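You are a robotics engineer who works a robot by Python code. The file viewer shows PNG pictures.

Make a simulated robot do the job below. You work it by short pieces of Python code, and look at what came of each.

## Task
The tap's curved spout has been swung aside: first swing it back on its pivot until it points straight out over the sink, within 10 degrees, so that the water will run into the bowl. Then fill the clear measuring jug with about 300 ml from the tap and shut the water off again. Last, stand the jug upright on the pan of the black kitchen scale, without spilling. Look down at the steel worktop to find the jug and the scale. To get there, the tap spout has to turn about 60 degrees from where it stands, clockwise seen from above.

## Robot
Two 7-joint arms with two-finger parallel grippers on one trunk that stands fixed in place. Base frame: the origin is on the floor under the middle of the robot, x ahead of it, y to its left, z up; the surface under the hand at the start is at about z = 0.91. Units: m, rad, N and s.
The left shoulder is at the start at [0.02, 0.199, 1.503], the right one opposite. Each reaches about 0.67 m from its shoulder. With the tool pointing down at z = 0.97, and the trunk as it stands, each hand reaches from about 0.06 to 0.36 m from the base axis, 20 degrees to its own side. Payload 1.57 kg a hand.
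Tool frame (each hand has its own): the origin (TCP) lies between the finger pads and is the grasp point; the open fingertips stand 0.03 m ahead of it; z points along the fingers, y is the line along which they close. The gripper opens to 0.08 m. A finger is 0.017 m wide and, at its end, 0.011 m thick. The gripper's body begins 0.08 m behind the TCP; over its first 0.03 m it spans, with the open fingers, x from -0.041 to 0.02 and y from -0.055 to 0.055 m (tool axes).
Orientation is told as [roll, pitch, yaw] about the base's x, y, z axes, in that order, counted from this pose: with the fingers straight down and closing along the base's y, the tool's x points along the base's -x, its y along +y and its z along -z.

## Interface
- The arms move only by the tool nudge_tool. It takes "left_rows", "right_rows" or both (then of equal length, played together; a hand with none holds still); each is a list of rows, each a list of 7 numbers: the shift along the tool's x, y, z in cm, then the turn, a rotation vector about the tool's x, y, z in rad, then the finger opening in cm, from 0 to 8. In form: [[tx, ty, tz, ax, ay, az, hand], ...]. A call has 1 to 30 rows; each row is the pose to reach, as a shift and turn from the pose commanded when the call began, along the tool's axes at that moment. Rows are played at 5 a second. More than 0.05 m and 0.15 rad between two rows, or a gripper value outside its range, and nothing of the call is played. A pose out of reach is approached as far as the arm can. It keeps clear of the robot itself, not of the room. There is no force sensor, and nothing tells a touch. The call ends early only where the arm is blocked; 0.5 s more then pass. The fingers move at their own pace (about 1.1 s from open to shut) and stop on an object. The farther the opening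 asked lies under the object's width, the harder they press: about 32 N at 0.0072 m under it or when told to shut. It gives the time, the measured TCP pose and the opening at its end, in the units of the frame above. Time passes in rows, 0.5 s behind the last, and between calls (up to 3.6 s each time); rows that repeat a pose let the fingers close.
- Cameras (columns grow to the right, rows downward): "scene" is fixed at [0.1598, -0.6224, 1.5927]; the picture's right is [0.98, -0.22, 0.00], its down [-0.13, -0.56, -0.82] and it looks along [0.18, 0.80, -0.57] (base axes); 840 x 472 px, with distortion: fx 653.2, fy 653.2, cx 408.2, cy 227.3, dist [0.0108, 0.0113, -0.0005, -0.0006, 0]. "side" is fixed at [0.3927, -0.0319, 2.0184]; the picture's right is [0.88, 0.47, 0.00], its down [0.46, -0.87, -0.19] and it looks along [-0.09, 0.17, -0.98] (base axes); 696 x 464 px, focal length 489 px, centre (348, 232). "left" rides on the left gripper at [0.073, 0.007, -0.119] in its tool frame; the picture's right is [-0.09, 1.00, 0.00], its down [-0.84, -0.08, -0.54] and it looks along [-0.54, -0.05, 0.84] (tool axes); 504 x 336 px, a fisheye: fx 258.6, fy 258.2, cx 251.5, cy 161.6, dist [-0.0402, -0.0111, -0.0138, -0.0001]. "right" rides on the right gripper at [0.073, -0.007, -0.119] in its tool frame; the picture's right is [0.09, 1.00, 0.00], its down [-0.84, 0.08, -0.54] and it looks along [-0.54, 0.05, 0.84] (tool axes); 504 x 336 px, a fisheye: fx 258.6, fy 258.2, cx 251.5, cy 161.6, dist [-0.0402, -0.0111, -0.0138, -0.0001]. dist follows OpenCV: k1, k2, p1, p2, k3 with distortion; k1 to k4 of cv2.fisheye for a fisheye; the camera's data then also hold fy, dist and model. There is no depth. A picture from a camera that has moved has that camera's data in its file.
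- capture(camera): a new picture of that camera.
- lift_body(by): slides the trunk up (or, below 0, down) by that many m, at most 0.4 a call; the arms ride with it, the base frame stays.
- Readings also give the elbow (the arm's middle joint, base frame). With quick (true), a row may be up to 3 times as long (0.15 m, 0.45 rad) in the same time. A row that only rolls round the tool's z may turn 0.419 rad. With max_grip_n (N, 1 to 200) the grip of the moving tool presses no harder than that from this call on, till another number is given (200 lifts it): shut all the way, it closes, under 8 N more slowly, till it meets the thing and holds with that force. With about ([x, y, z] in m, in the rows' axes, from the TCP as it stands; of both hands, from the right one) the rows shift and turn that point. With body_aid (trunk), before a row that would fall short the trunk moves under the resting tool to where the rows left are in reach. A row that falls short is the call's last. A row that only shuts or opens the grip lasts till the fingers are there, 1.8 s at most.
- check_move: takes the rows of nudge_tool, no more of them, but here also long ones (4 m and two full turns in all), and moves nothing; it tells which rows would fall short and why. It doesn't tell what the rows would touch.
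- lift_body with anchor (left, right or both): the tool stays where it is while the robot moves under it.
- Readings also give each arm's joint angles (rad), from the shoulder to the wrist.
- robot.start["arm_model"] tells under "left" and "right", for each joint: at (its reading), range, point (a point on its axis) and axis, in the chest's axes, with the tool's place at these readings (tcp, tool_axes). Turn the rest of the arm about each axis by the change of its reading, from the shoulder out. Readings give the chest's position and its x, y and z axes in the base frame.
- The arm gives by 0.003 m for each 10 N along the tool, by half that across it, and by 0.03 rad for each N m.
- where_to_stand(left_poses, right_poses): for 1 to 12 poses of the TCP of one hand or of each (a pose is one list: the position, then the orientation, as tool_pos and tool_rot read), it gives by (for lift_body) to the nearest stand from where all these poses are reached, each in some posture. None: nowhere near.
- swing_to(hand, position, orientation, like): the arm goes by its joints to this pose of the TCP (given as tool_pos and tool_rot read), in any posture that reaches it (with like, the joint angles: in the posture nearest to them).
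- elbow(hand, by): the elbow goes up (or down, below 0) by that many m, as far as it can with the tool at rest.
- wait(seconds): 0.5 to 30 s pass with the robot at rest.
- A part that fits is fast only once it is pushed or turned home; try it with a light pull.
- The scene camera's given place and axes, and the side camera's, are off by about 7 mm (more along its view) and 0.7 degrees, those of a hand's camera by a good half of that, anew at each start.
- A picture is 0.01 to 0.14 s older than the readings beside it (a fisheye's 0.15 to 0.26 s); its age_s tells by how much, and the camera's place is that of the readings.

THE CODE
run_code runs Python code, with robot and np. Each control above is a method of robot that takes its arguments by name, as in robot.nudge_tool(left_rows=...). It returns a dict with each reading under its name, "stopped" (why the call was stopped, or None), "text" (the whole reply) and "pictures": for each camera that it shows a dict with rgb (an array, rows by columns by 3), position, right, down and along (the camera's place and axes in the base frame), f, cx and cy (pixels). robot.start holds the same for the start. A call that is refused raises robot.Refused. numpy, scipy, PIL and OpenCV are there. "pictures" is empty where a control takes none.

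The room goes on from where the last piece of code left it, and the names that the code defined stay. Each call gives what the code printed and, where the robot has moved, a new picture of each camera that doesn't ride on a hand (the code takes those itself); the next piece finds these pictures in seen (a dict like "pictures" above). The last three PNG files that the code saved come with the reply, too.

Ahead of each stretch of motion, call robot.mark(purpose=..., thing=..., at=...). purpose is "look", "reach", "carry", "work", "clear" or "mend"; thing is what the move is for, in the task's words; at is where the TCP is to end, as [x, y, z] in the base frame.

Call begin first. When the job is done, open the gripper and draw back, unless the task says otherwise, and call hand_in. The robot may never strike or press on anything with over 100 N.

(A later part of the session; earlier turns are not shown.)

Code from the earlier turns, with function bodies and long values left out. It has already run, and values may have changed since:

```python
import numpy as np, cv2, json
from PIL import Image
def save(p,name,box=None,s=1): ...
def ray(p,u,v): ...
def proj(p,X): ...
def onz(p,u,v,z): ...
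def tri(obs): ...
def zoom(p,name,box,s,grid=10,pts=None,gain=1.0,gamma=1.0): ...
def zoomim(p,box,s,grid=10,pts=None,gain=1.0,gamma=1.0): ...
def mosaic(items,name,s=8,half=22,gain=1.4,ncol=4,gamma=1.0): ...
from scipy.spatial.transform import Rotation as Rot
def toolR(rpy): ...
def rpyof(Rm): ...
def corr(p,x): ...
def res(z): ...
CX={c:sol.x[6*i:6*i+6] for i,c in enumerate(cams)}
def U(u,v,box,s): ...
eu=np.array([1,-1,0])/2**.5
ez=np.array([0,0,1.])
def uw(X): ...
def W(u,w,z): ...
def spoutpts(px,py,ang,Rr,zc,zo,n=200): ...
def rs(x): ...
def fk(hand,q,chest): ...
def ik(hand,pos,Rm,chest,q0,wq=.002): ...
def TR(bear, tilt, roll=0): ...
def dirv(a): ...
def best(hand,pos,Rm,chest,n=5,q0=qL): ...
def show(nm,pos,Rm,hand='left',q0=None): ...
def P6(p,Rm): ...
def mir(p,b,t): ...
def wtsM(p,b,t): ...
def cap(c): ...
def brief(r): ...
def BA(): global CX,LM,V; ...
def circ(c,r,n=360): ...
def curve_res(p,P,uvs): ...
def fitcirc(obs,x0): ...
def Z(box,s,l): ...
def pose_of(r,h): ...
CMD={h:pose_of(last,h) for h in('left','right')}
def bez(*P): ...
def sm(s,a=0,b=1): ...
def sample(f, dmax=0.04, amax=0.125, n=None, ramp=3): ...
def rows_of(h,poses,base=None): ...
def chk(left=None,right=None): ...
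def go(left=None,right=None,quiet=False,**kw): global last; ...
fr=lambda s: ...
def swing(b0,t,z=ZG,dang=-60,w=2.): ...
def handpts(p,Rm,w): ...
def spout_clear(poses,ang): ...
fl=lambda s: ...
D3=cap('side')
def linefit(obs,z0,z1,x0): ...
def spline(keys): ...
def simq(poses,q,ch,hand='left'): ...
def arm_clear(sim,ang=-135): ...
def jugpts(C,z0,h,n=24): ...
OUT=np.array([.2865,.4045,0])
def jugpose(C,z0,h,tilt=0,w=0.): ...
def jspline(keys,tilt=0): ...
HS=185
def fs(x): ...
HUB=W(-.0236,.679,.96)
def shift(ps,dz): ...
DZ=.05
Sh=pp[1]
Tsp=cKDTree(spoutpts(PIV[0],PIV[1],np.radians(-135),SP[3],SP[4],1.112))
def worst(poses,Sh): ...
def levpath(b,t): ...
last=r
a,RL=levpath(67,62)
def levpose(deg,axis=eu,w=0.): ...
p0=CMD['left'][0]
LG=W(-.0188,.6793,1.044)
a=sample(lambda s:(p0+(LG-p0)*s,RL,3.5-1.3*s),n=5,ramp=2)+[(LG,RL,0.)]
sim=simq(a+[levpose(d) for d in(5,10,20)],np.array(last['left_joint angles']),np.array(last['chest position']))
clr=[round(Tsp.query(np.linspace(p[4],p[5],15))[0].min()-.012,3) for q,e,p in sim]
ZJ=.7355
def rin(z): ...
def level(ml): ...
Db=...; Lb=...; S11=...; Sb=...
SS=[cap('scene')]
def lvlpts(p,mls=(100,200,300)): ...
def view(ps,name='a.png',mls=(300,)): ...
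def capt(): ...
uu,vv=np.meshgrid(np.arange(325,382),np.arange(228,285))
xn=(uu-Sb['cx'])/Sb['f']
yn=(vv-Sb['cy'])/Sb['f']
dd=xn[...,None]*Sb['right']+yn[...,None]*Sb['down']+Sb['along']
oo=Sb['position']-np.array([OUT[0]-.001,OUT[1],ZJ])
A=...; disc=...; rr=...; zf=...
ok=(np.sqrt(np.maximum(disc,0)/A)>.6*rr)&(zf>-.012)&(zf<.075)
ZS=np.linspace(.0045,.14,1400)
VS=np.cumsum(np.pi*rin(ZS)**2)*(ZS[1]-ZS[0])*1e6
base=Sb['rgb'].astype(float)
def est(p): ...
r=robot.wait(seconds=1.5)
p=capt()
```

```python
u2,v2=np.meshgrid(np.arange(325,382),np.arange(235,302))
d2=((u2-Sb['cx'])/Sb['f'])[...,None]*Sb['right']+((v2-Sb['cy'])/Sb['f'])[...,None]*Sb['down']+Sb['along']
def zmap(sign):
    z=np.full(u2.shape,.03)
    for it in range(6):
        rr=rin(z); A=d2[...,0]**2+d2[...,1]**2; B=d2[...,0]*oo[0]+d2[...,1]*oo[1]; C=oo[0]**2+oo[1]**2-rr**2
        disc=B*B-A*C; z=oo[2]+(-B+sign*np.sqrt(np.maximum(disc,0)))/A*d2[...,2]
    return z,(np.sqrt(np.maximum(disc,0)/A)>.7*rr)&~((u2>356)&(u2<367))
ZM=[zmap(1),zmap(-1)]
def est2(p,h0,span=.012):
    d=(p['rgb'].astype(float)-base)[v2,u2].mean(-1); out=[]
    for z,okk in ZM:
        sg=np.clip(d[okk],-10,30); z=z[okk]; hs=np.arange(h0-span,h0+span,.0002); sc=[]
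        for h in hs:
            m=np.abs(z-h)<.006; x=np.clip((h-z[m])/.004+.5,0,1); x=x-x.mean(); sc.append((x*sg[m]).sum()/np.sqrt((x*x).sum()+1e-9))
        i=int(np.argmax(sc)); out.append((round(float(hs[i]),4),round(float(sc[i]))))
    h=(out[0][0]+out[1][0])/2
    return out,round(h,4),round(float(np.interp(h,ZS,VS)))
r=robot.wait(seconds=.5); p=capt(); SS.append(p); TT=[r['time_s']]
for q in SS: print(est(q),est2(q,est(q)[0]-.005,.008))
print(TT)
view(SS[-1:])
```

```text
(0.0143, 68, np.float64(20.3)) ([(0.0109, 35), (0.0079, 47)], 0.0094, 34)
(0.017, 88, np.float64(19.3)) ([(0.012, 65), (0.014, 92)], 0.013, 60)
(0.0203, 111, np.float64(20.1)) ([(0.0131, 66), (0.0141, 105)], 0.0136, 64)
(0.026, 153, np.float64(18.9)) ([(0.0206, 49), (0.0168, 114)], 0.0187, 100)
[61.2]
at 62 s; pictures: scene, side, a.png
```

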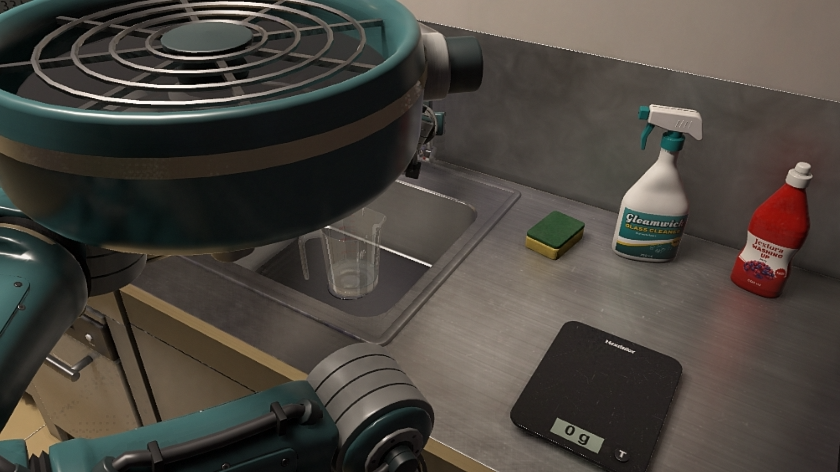

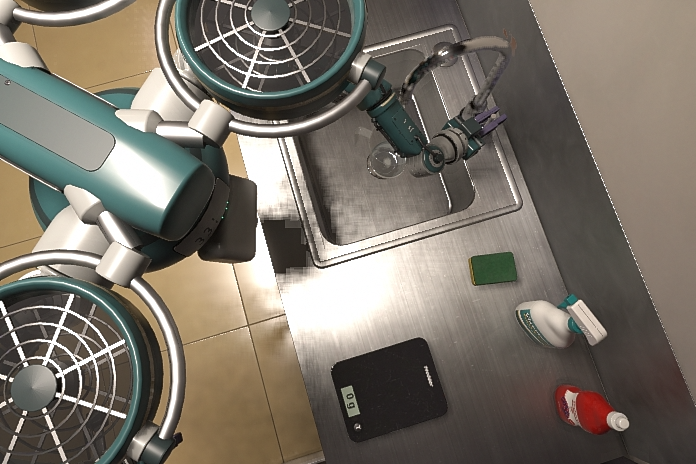

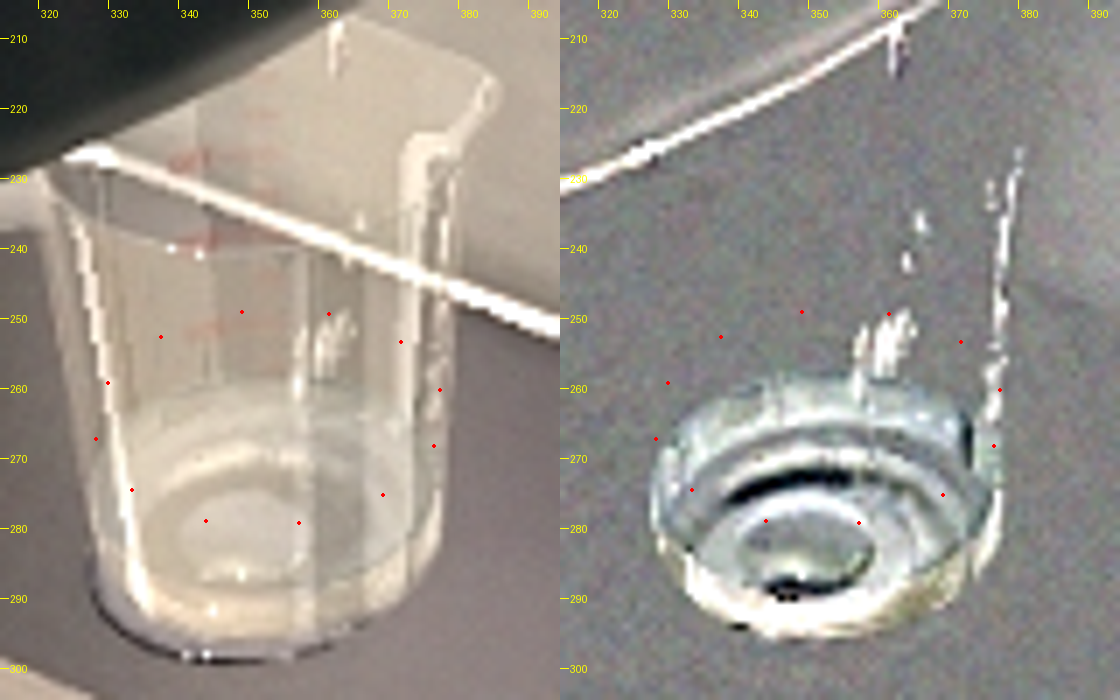

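```python
LOG=[(56.3,.0131),(61.2,.0206)]
for i in range(4):
    r=robot.wait(seconds=.6); p=capt(); SS.append(p); e=est(p); e2=est2(p,e[0]-.005,.007); LOG.append((r['time_s'],e2[0][0][0])); print(r['time_s'],e,e2)
    if e2[2]>230: break
view(SS[-1:])
```

```text
66.2 (0.0365, 232, np.float64(21.9)) ([(0.0275, 59), (0.0365, 32)], 0.032, 198)
67.3 (0.0365, 232, np.float64(20.3)) ([(0.0285, 63), (0.0261, 28)], 0.0273, 163)
68.4 (0.0377, 241, np.float64(23.4)) ([(0.0291, 60), (0.0287, 37)], 0.0289, 175)
69.5 (0.0385, 247, np.float64(22.9)) ([(0.0317, 66), (0.0289, 49)], 0.0303, 185)
at 70 s; pictures: scene, side, a.png
```

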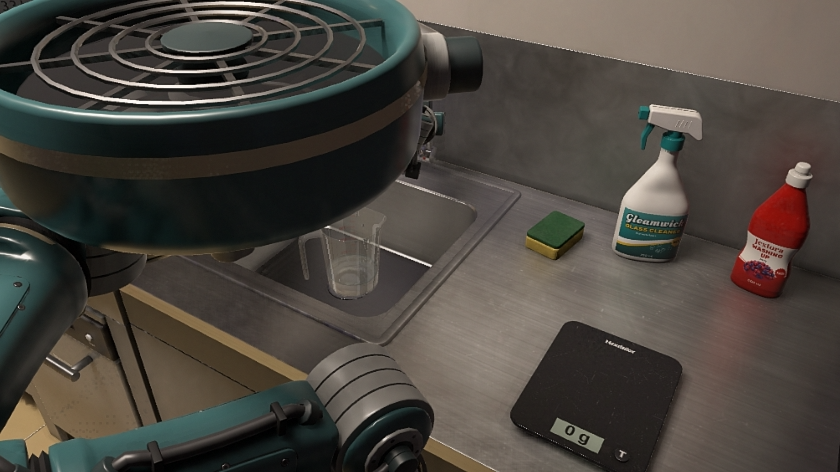

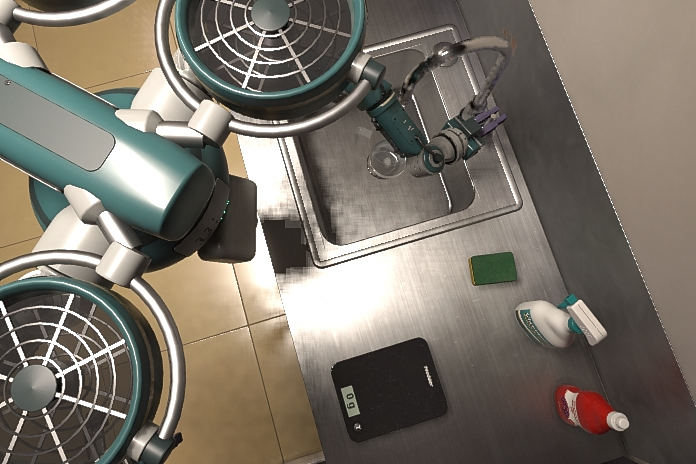

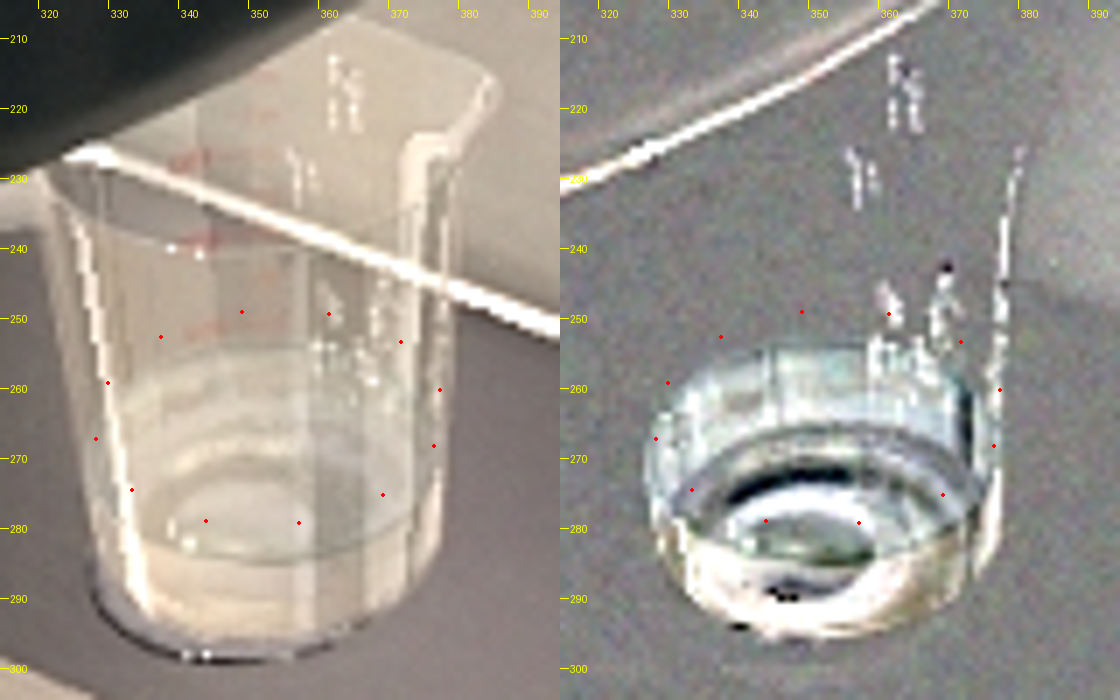

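```python
TARGET=.0469
def pred_fit():
    T=np.array([l[0] for l in LOG]); Vv=np.interp([l[1] for l in LOG],ZS,VS)
    w=np.exp(-(T[-1]-T)/15)**.5; c=np.polyfit(T,Vv,1,w=w); return c
VT=float(np.interp(TARGET,ZS,VS))
while True:
    r=robot.wait(seconds=.5); t=r['time_s']; p=capt(); SS.append(p)
    c=pred_fit(); h0=float(np.interp(np.polyval(c,t),VS,ZS))
    e2=est2(p,h0,.004); LOG.append((t,e2[0][0][0])); c=pred_fit(); tend=(VT-c[1])/c[0]
    print(t,e2,round(c[0],1),round(tend,1))
    rem=tend-1.0-(t+.4)
    if rem<1.2 or t>83:
        if rem>=.5: robot.wait(seconds=float(min(rem,1.2)))
        break
robot.mark(purpose='work',thing='tap lever',at=[float(x) for x in levpose(-1.5)[0]])
r=go([levpose(4),levpose(.5),levpose(-1.5)])
r=robot.wait(seconds=1.0); Sf=capt(); Df=cap('side'); Lf=cap('left')
print(r['time_s'],est2(Sf,.046,.006))
view([Sf]); mosaic([(Db,490,120),(Df,490,120)],'b.png',half=30,s=8,gain=1.5,ncol=2)
mosaic([(Lb,260,110),(Lf,260,110)],'c.png',half=110,s=3,gain=1.5,ncol=2)
```

```text
74.4 ([(0.0372, 70), (0.0338, 58)], 0.0355, 224) 9.6 82.1
75.4 ([(0.0391, 65), (0.0347, 63)], 0.0369, 235) 9.7 81.8
76.4 ([(0.0381, 66), (0.0363, 56)], 0.0372, 237) 9.2 82.7
77.3 ([(0.0415, 64), (0.0365, 59)], 0.039, 251) 9.4 82.3
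78.3 ([(0.0418, 71), (0.038, 48)], 0.0399, 258) 9.4 82.4
79.3 ([(0.0438, 63), (0.0396, 49)], 0.0417, 271) 9.5 82.2
80.3 ([(0.0462, 62), (0.0422, 46)], 0.0442, 291) 9.8 81.8
left t 81.8 pos [0.4658 0.4932 1.0447] err mm [-2.8 -2.   0.7] rot err [0.002 0.008 0.005] w 0.0118 q [1.059, 0.709, -1.438, 0.88, 0.248, -1.206, 1.819] elb [0.1936, 0.3359, 1.2392]
83.0 ([(0.0462, 68), (0.0426, 41)], 0.0444, 292)
at 84 s; pictures: scene, side, a.png, b.png, c.png
```

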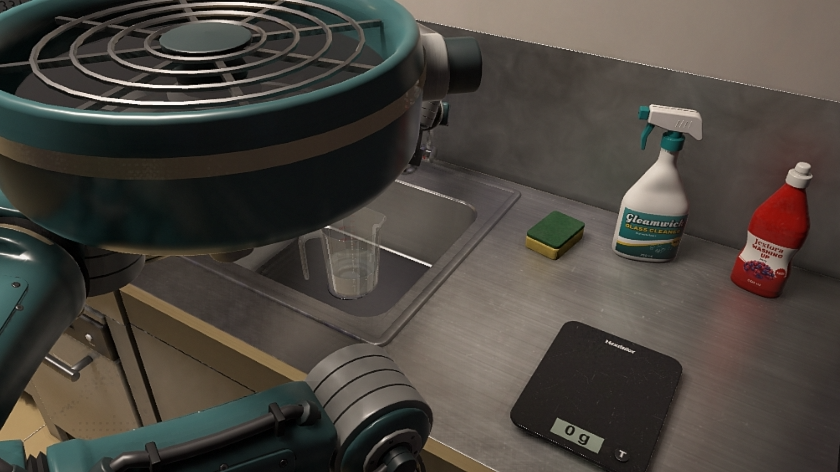

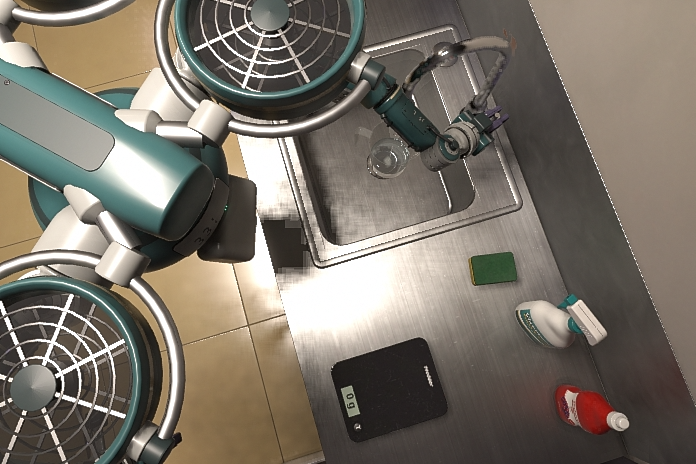

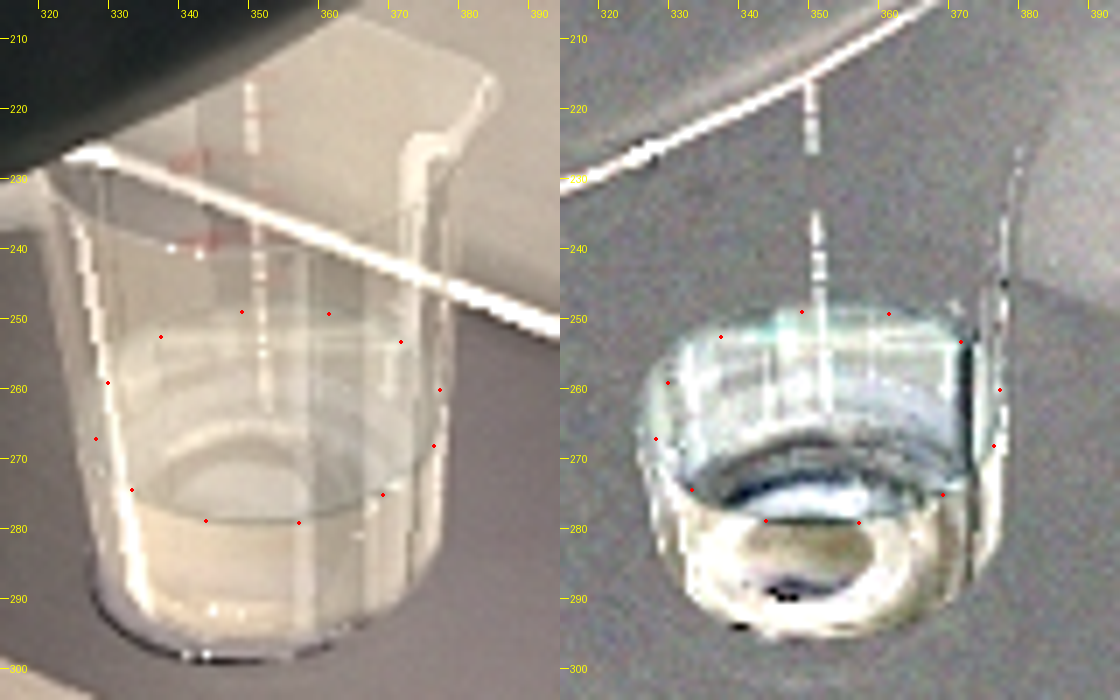

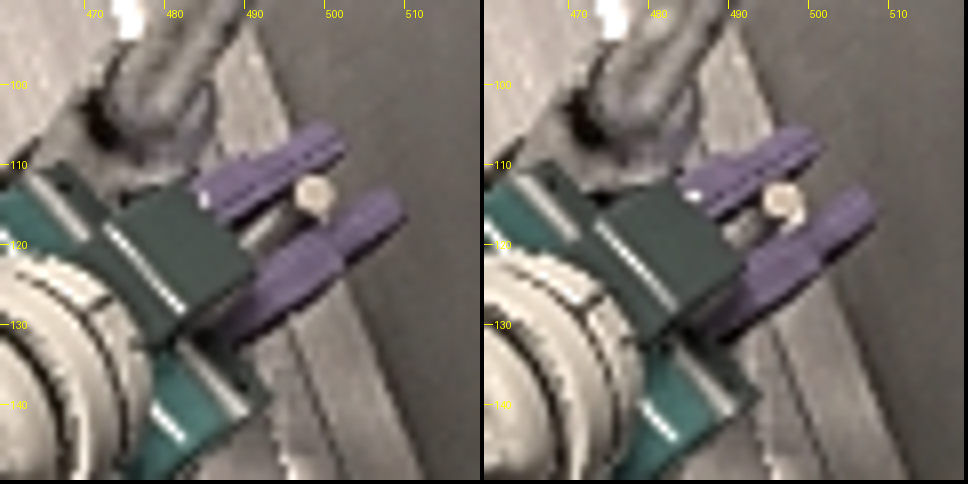

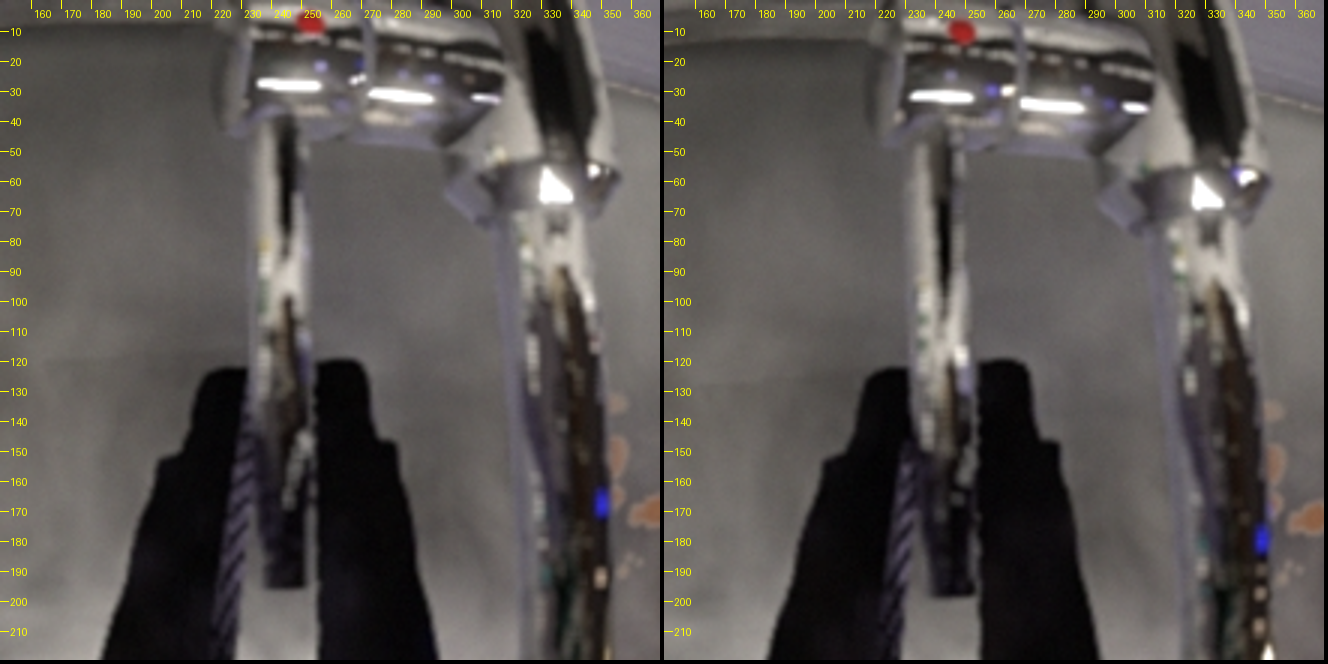

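```python
r=go([levpose(-3.5),levpose(-5.2)])
r=robot.wait(seconds=1.0); Sf=capt(); Df=cap('side'); Lf=cap('left')
print(r['time_s'],r['left_tool_pos'],r['left_width'],est2(Sf,.046,.006))
view([Sf]); mosaic([(Db,490,120),(Df,490,120)],'b.png',half=30,s=8,gain=1.5,ncol=2)
mosaic([(Lb,260,110),(Lf,260,110)],'c.png',half=110,s=3,gain=1.5,ncol=2)
```

```text
left t 88.7 pos [0.4692 0.4967 1.0442] err mm [-3.2 -2.3  0.6] rot err [0.001 0.003 0.   ] w 0.0118 q [1.082, 0.695, -1.414, 0.815, 0.318, -1.162, 1.723] elb [0.2002, 0.3335, 1.2424]
89.7 [0.4693, 0.4968, 1.0441] 0.0118 ([(0.0466, 68), (0.0454, 5)], 0.046, 305)
at 90 s; pictures: scene, side, a.png, b.png, c.png
```

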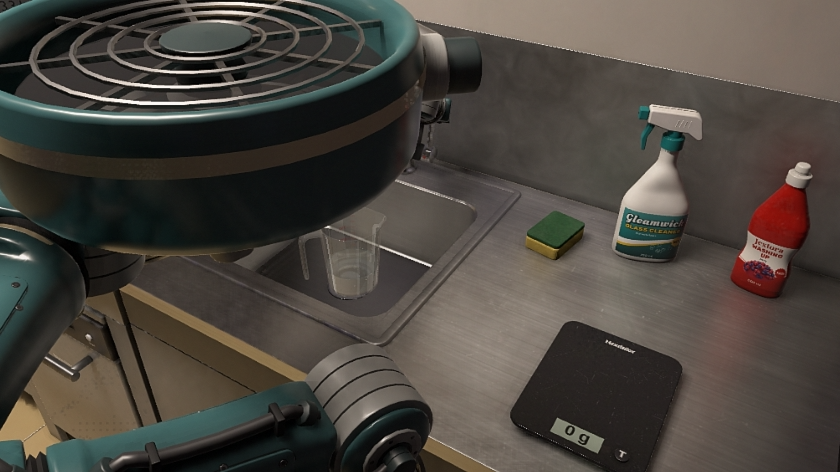

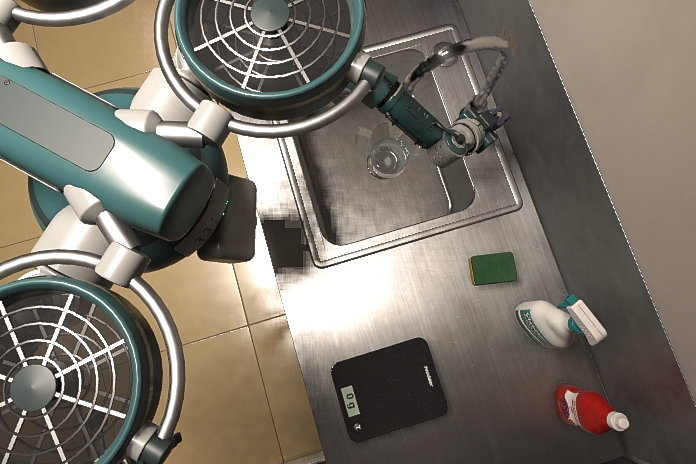

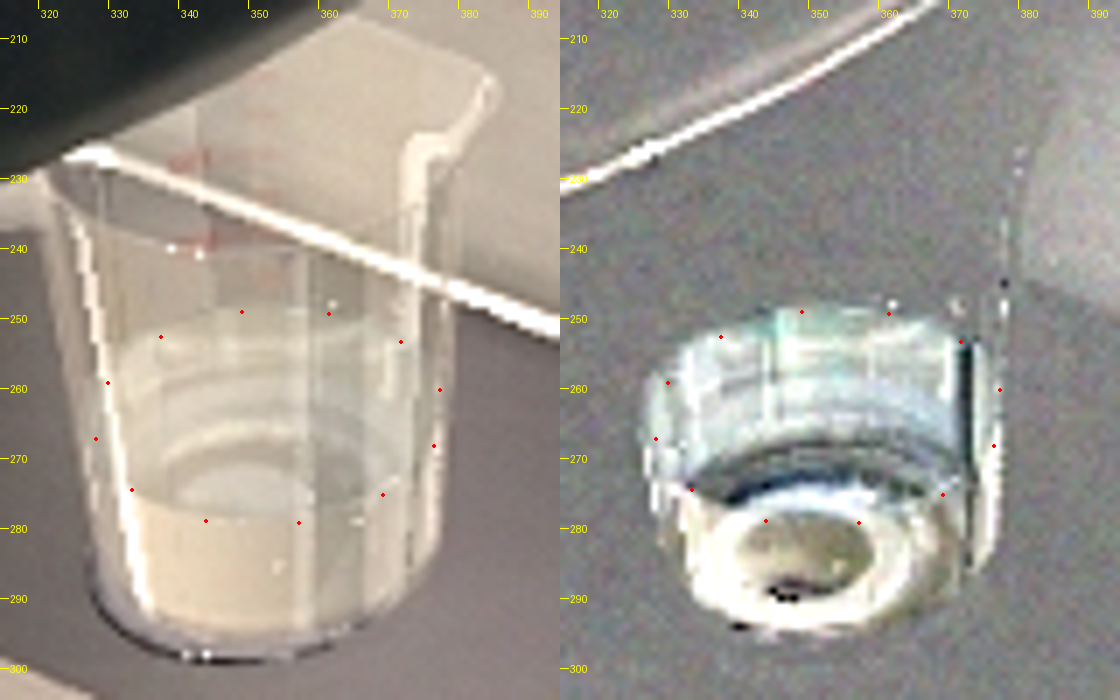

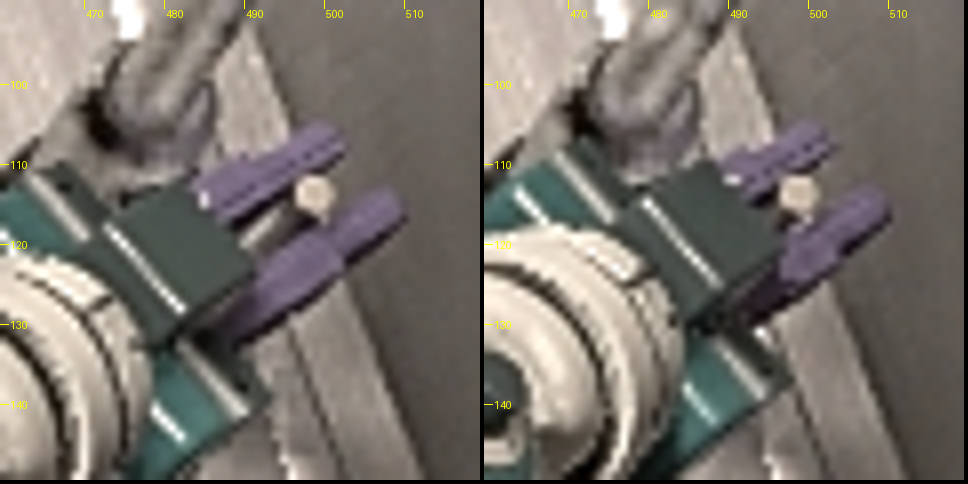

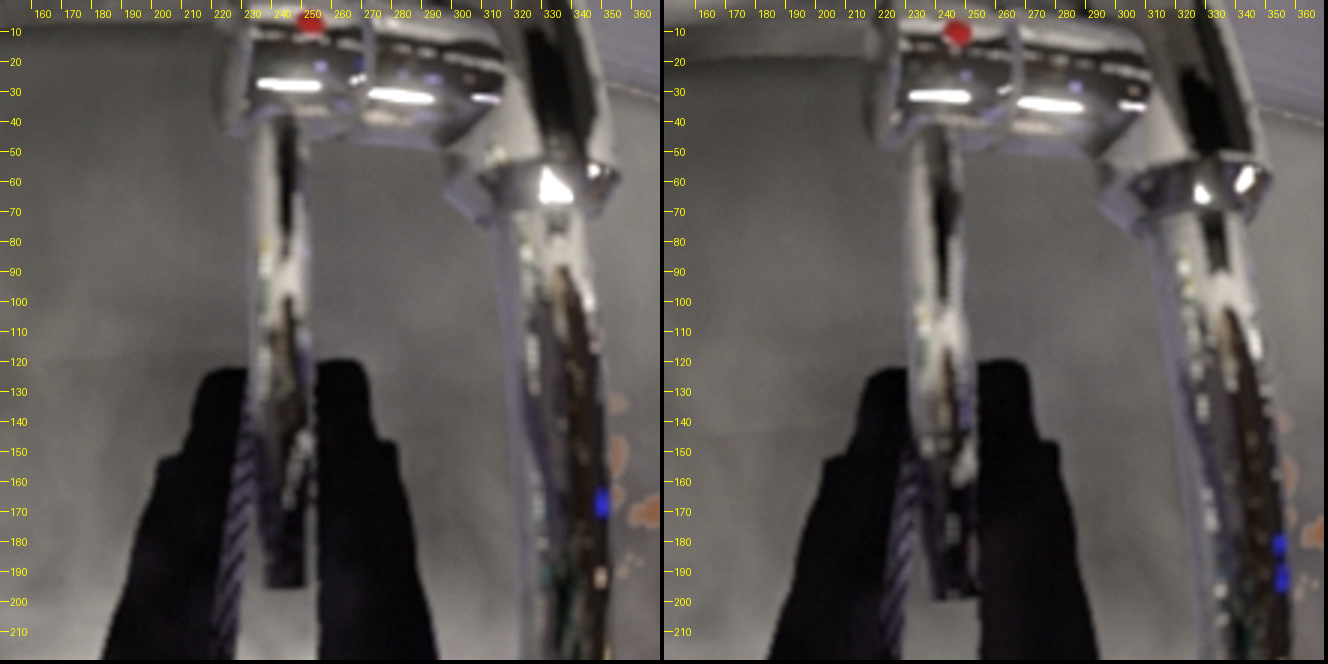

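```python
def tipc(p):
    a=p['rgb'][107:121,492:506].astype(float); m=np.clip(a[...,0]-a[...,2]-8,0,None)*(a[...,0]>120)*(a[...,1]>a[...,2]); 
    m[:, :3]=0; m[10:]=0
    return (m*np.arange(492,506)).sum()/m.sum(),(m*np.arange(107,121)[:,None]).sum()/m.sum()
print('tip start',tipc(D3),tipc(Db),'now',tipc(cap('side')))
Sg=capt(); print(est2(Sg,.046,.004))
PAN=W(.455,.312,0); ZP=.9255
HZ=.086
pl0,Rl0=CMD['left']; pm=np.array(last['left_tool_pos'])
def backpath(tilt,dz):
    pre=jugpose(OUT,ZJ,HS,tilt)[0]+ez*dz
    b=np.degrees(np.arctan2(Rl0[1,2],Rl0[0,2])); t=np.degrees(np.arccos(-Rl0[2,2]))
    g=spline([[*pm,67,62,3.2],[*(pm-.06*Rl0[:,2]),67,62,3.5],[*W(0.02,.48,1.03),48,52,4],[*W(-.07,.39,.985),20,30,4.5],[*(pre+[-.012,-.008,.05]),6,tilt+1,5],[*pre,5,tilt,5]])
    Q=Rot.from_matrix(Rl0@TR(67,62).T).as_rotvec()
    def f(s):
        p,Rm,w=g(s); return p,Rot.from_rotvec(Q*(1-sm(s,0,.25))).as_matrix()@Rm,w
    return sample(f,dmax=.04,amax=.125,ramp=2)
def carrypath(tilt,hend=145):
    ks=[[OUT[0],OUT[1],ZJ,HS],[OUT[0],OUT[1]-.003,ZJ+.05,HS],[*W(-.035,.455,0)[:2],.885,178],[*W(.05,.45,0)[:2],.945,168],[*W(.25,.41,0)[:2],.96,152],[*W(.42,.33,0)[:2],.958,hend+1],[PAN[0],PAN[1],ZP+.018,hend]]
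    return sample(jspline(ks,tilt),dmax=.032,amax=.1,ramp=3)
for tilt in(17,20):
    bp=backpath(tilt,.05); cp=carrypath(tilt)
    print(tilt,len(bp),len(cp),'\nback',spout_clear(bp,-135),'\n',worst(bp,Sh+ez*DZ),'\ncarry',spout_clear(cp,-135),'\n',worst(cp,Sh))
    chk(bp)
    for dz in(0,.05,.075):
        print('trunk lower by',dz,end=': '); chk(bp[2::3]+shift([jugpose(OUT,ZJ,HS,tilt)]+cp[1::2]+[jugpose(PAN,ZP,145,tilt)],-dz))
```

```text
tip start (np.float64(498.2566037735849), np.float64(112.98113207547169)) (np.float64(498.65945945945947), np.float64(113.6972972972973)) now (np.float64(498.6775956284153), np.float64(113.72131147540983))
([(0.0464, 69), (0.0454, 5)], 0.0459, 304)
17 17 24 
back [0.021 0.032 0.061 0.057 0.056 0.06  0.056 0.052 0.055 0.063 0.073 0.084 0.093 0.099 0.107 0.107 0.106] 
 [0.067 0.075 0.088 0.1   0.109 0.118 0.125 0.135 0.144 0.153 0.158 0.163 0.146 0.131 0.116 0.11  0.107] 
carry [0.118 0.113 0.105 0.095 0.086 0.073 0.055 0.035 0.03  0.045 0.059 0.075 0.099 0.115 0.132 0.155 0.182 0.21  0.239 0.269 0.299 0.324 0.34  0.348] 
 [0.097 0.098 0.101 0.109 0.119 0.132 0.139 0.133 0.125 0.123 0.123 0.119 0.113 0.108 0.103 0.1   0.103 0.116 0.138 0.166 0.198 0.231 0.255 0.269]
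every row is in reach
trunk lower by 0: every row is in reach
trunk lower by 0.05: every row is in reach
trunk lower by 0.075: every row is in reach
20 17 24 
back [0.021 0.031 0.06  0.057 0.055 0.06  0.057 0.052 0.054 0.061 0.071 0.083 0.095 0.104 0.114 0.117 0.116] 
 [0.067 0.074 0.088 0.1   0.109 0.118 0.125 0.135 0.144 0.152 0.162 0.164 0.145 0.131 0.118 0.112 0.11 ] 
carry [0.13  0.124 0.115 0.104 0.093 0.079 0.06  0.038 0.031 0.045 0.059 0.073 0.097 0.114 0.13  0.152 0.179 0.207 0.236 0.265 0.295 0.32  0.336 0.344] 
 [0.099 0.099 0.103 0.11  0.121 0.135 0.145 0.14  0.131 0.127 0.127 0.123 0.117 0.11  0.105 0.101 0.101 0.111 0.13  0.156 0.186 0.217 0.238 0.25 ]
every row is in reach
trunk lower by 0: every row is in reach
trunk lower by 0.05: every row is in reach
trunk lower by 0.075: every row is in reach
at 90 s; pictures: scene, side
```

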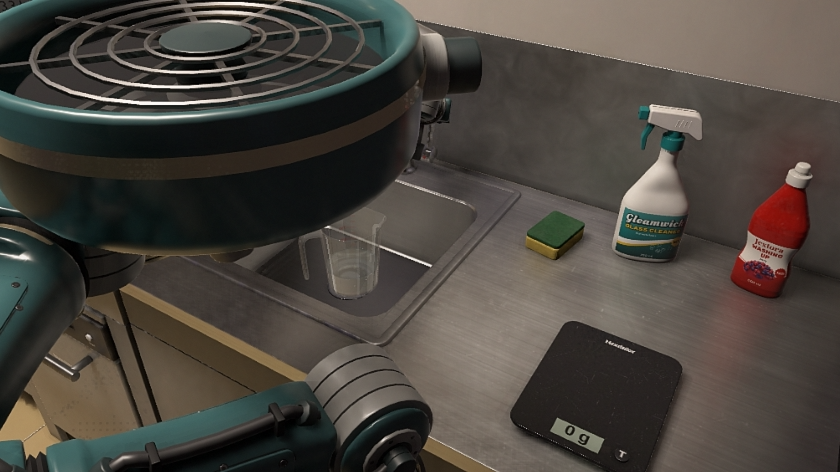

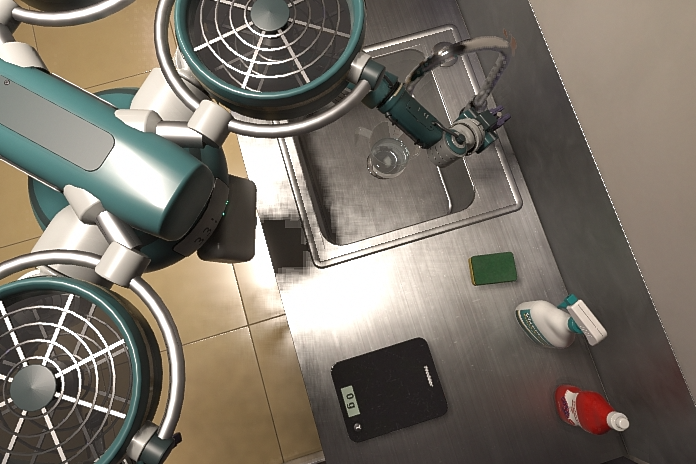

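```python
TILT=21; PAN=W(.453,.311,0)
JS=OUT+np.array([-.0015,0,0])
def backpath(tilt,dz):
    pre=jugpose(JS,ZJ,HS,tilt)[0]+ez*dz-.01*dirv(5)
    g=spline([[*pm,67,62,3.2],[*(pm-.06*Rl0[:,2]),67,62,3.5],[*W(0.02,.48,1.03),48,52,4],[*W(-.075,.39,.99),20,30,4.5],[*(pre+ez*.055-.012*dirv(5)),5,tilt+1,5],[*pre,5,tilt,5]])
    Q=Rot.from_matrix(Rl0@TR(67,62).T).as_rotvec()
    def f(s):
        p,Rm,w=g(s); return p,Rot.from_rotvec(Q*(1-sm(s,0,.25))).as_matrix()@Rm,w
    return sample(f,dmax=.04,amax=.125,ramp=2)
bp=backpath(TILT,.06); print(spout_clear(bp,-135)); chk(bp)
robot.mark(purpose='clear',thing='tap lever',at=[float(x) for x in pm-.06*Rl0[:,2]])
r=go([(pl0,Rl0,3.2)])
assert r['left_width']>.028
robot.mark(purpose='reach',thing='measuring jug',at=[float(x) for x in jugpose(JS,ZJ,HS,TILT)[0]])
r=go(bp)
L12=cap('left'); S12=capt(); D12=cap('side')
print('lever tip',tipc(D12),tipc(D3))
wl=circ(JS+ez*(ZJ+level(300)),rin(level(300)),25)
zoom(L12,'l.png',(140,60,360,270),5,grid=20,gain=1.4,pts=proj(L12,np.r_[jugpts(JS,ZJ,HS)]))
zoom(S12,'s.png',(275,195,395,305),8,gain=2,pts=proj(S12,wl))
mosaic([(D3,490,120),(D12,490,120)],'b.png',half=30,s=8,gain=1.5,ncol=2)
```

```text
[0.021 0.032 0.061 0.057 0.056 0.06  0.056 0.051 0.053 0.061 0.071 0.084 0.096 0.11  0.123 0.127 0.127]
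every row is in reach
left t 90.4 pos [0.4719 0.4994 1.0461] err mm [-0.5  0.4  2.5] rot err [ 0.001 -0.001 -0.005] w 0.0315 q [1.084, 0.691, -1.412, 0.799, 0.318, -1.148, 1.714] elb [0.1996, 0.3321, 1.2442]
left t 94.3 pos [0.1799 0.3959 0.8834] err mm [-0.   0.6  1.9] rot err [-0.002 -0.002 -0.003] w 0.0498 q [0.559, 1.47, -1.827, 1.792, -0.18, -0.356, 1.848] elb [0.041, 0.4335, 1.2851]
lever tip (np.float64(498.28384279475983), np.float64(112.90393013100437)) (np.float64(498.2566037735849), np.float64(112.98113207547169))
at 94 s; pictures: scene, side, l.png, s.png, b.png
```

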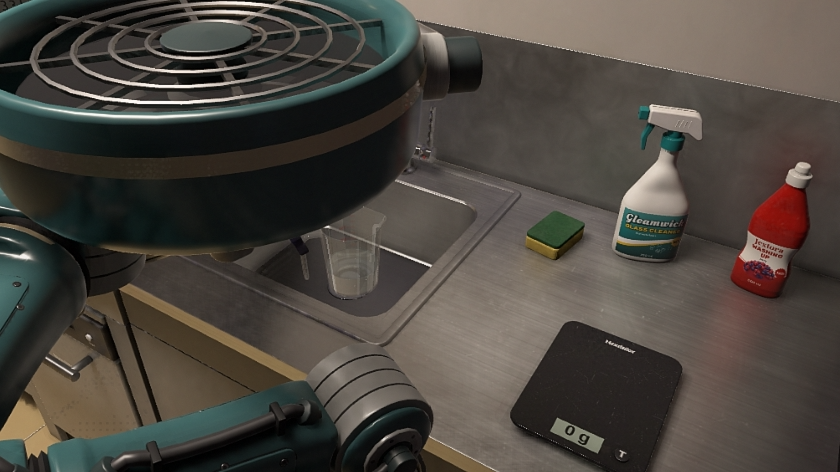

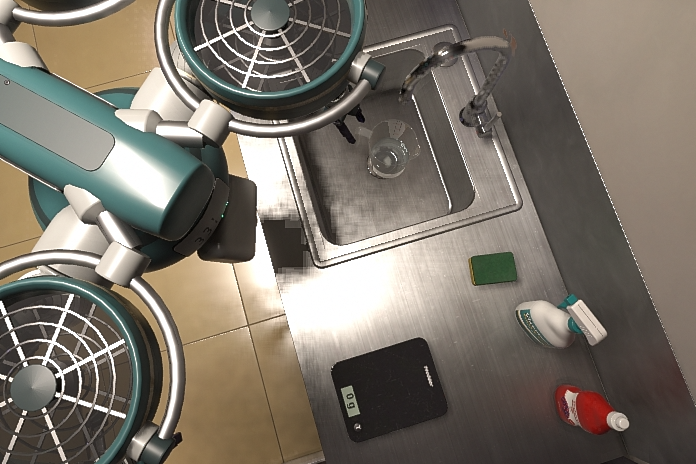

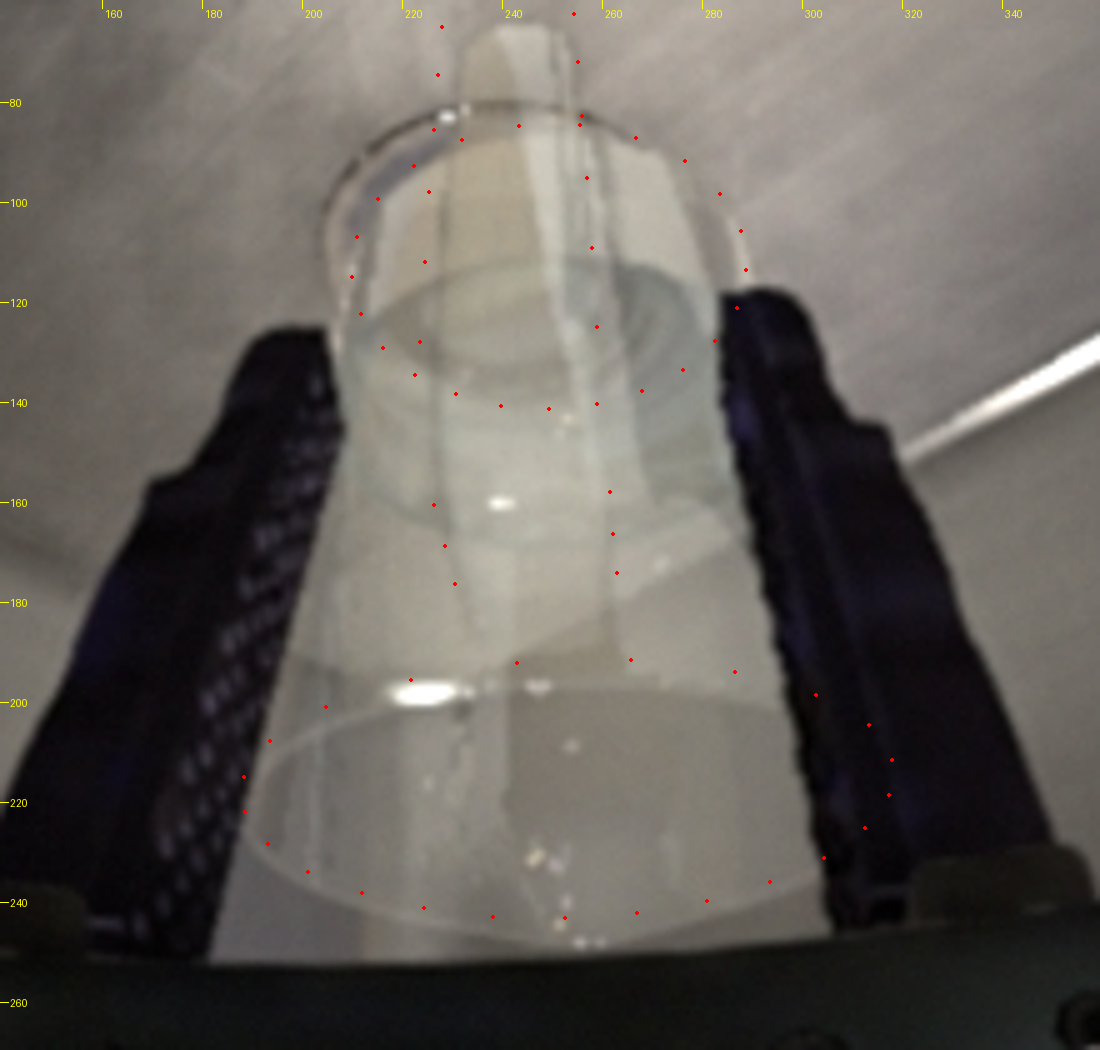

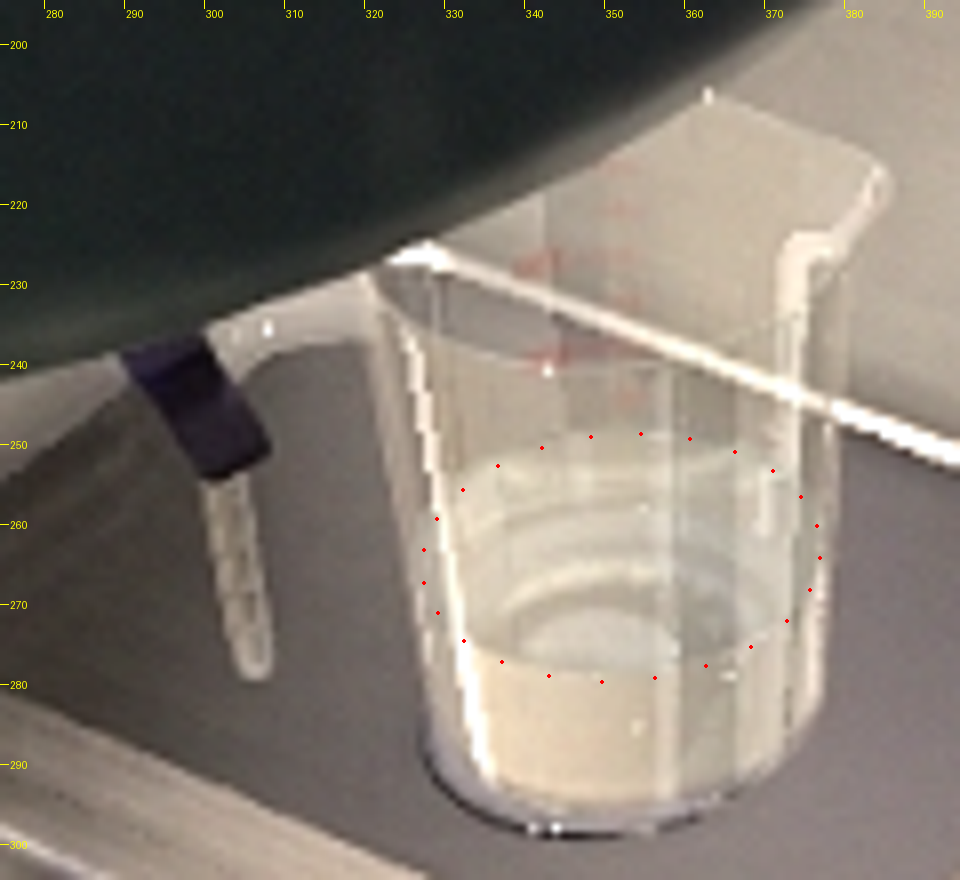

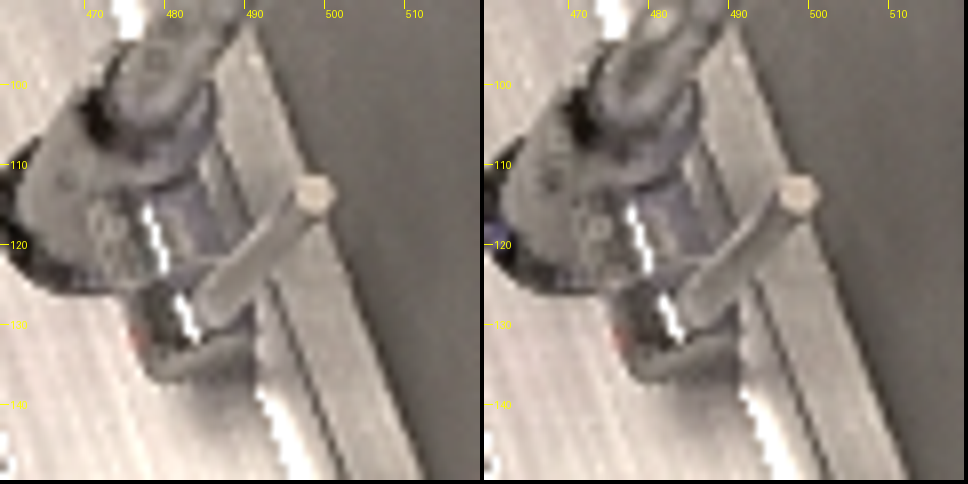

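```python
bL=(140,60); bS2=(275,195)
print('rim'); rm=fitcirc([(L12,Z(bL,5,[(560,686),(380,711),(280,765),(245,815),(300,866),(420,915),(750,703)])),(S12,Z(bS2,8,[(560,372),(450,348),(700,360),(790,318),(720,100),(790,124)])),(cap('side'),[(392,119.3),(368.3,141),(391,164.3),(412,128)])],[.285,.404,.882,.0596])
print('water'); wt=fitcirc([(L12,Z(bL,5,[(560,257),(450,270),(650,270),(385,298),(560,543),(440,526),(380,495)])),(S12,Z(bS2,8,[(610,427),(520,443),(720,445),(590,672),(500,657),(700,656)]))],[.285,.404,.782,.05])
h=.145-(rm[2]-wt[2]); print('level',h,np.interp(h,ZS,VS),'marks below rim',[round(1.0515-LM[k][2],4) for k in('m400','m600','m800','m1000')], 'water below rim',rm[2]-wt[2])
# marks in the empty-jug scene picture vs water, same camera
red=(Sb['rgb'][...,0].astype(float)-Sb['rgb'][...,1])[v2,u2]; zfar=ZM[0][0]; m=(u2>=339)&(u2<=354)
for z0 in(.04,.071):
    k=m&(np.abs(zfar-z0)<.007); w_=np.clip(red[k]-np.median(red[m]),0,None)**2; print('mark',(w_*zfar[k]).sum()/w_.sum())
print(est2(S12,.046,.004))
```

```text
rim
[0.2875 0.4041 0.8822 0.0582] [ 0.4  0.1  1.2 -0.9  1.6  0.2  0.8 -0.9 -1.3 -0.9 -0.3  0.1 -0.2 -0.6 -1.4  0.6 -0.4]
water
[0.2831 0.4021 0.7859 0.0488] [ 0.6  0.2 -0.1 -0.4 -0.4  0.2  0.5 -0.2 -0.5  0.3 -0.2 -0.5 -0.2]
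level 0.048670537254003915 325.87465273373186 marks below rim [np.float64(0.1064), np.float64(0.0755), np.float64(0.0477), np.float64(0.0209)] water below rim 0.09632946274599608
mark 0.04114270888440254
mark 0.07172237054844194
([(0.0464, 71), (0.0454, 5)], 0.0459, 304)
at 94 s; pictures: none, as the robot has not moved
```

```python
JS=OUT+np.array([-.001,.0005,0])
pg,Rg,_=jugpose(JS,ZJ,HS,TILT); p0=CMD['left'][0]
a=sample(lambda s:(p0+(pg-p0)*s,Rg,5-1.*s),n=5,ramp=2)+[(pg,Rg,0.)]
r=go(a,max_grip_n=200); gz=r['left_tool_pos'][2]
L13=cap('left'); S13=capt()
zoom(L13,'l.png',(140,50,360,270),5,grid=20,gain=1.4)
zoom(S13,'s.png',(275,195,395,305),8,gain=2,pts=proj(S13,wl))
```

```text
left t 96.7 pos [0.1897 0.3981 0.8222] err mm [-0.7  1.4  0.7] rot err [-0.004 -0.002 -0.004] w 0.022 q [0.457, 1.22, -1.796, 1.45, -0.436, -0.286, 2.155] elb [0.0633, 0.4157, 1.235]
at 97 s; pictures: scene, side, l.png, s.png
```

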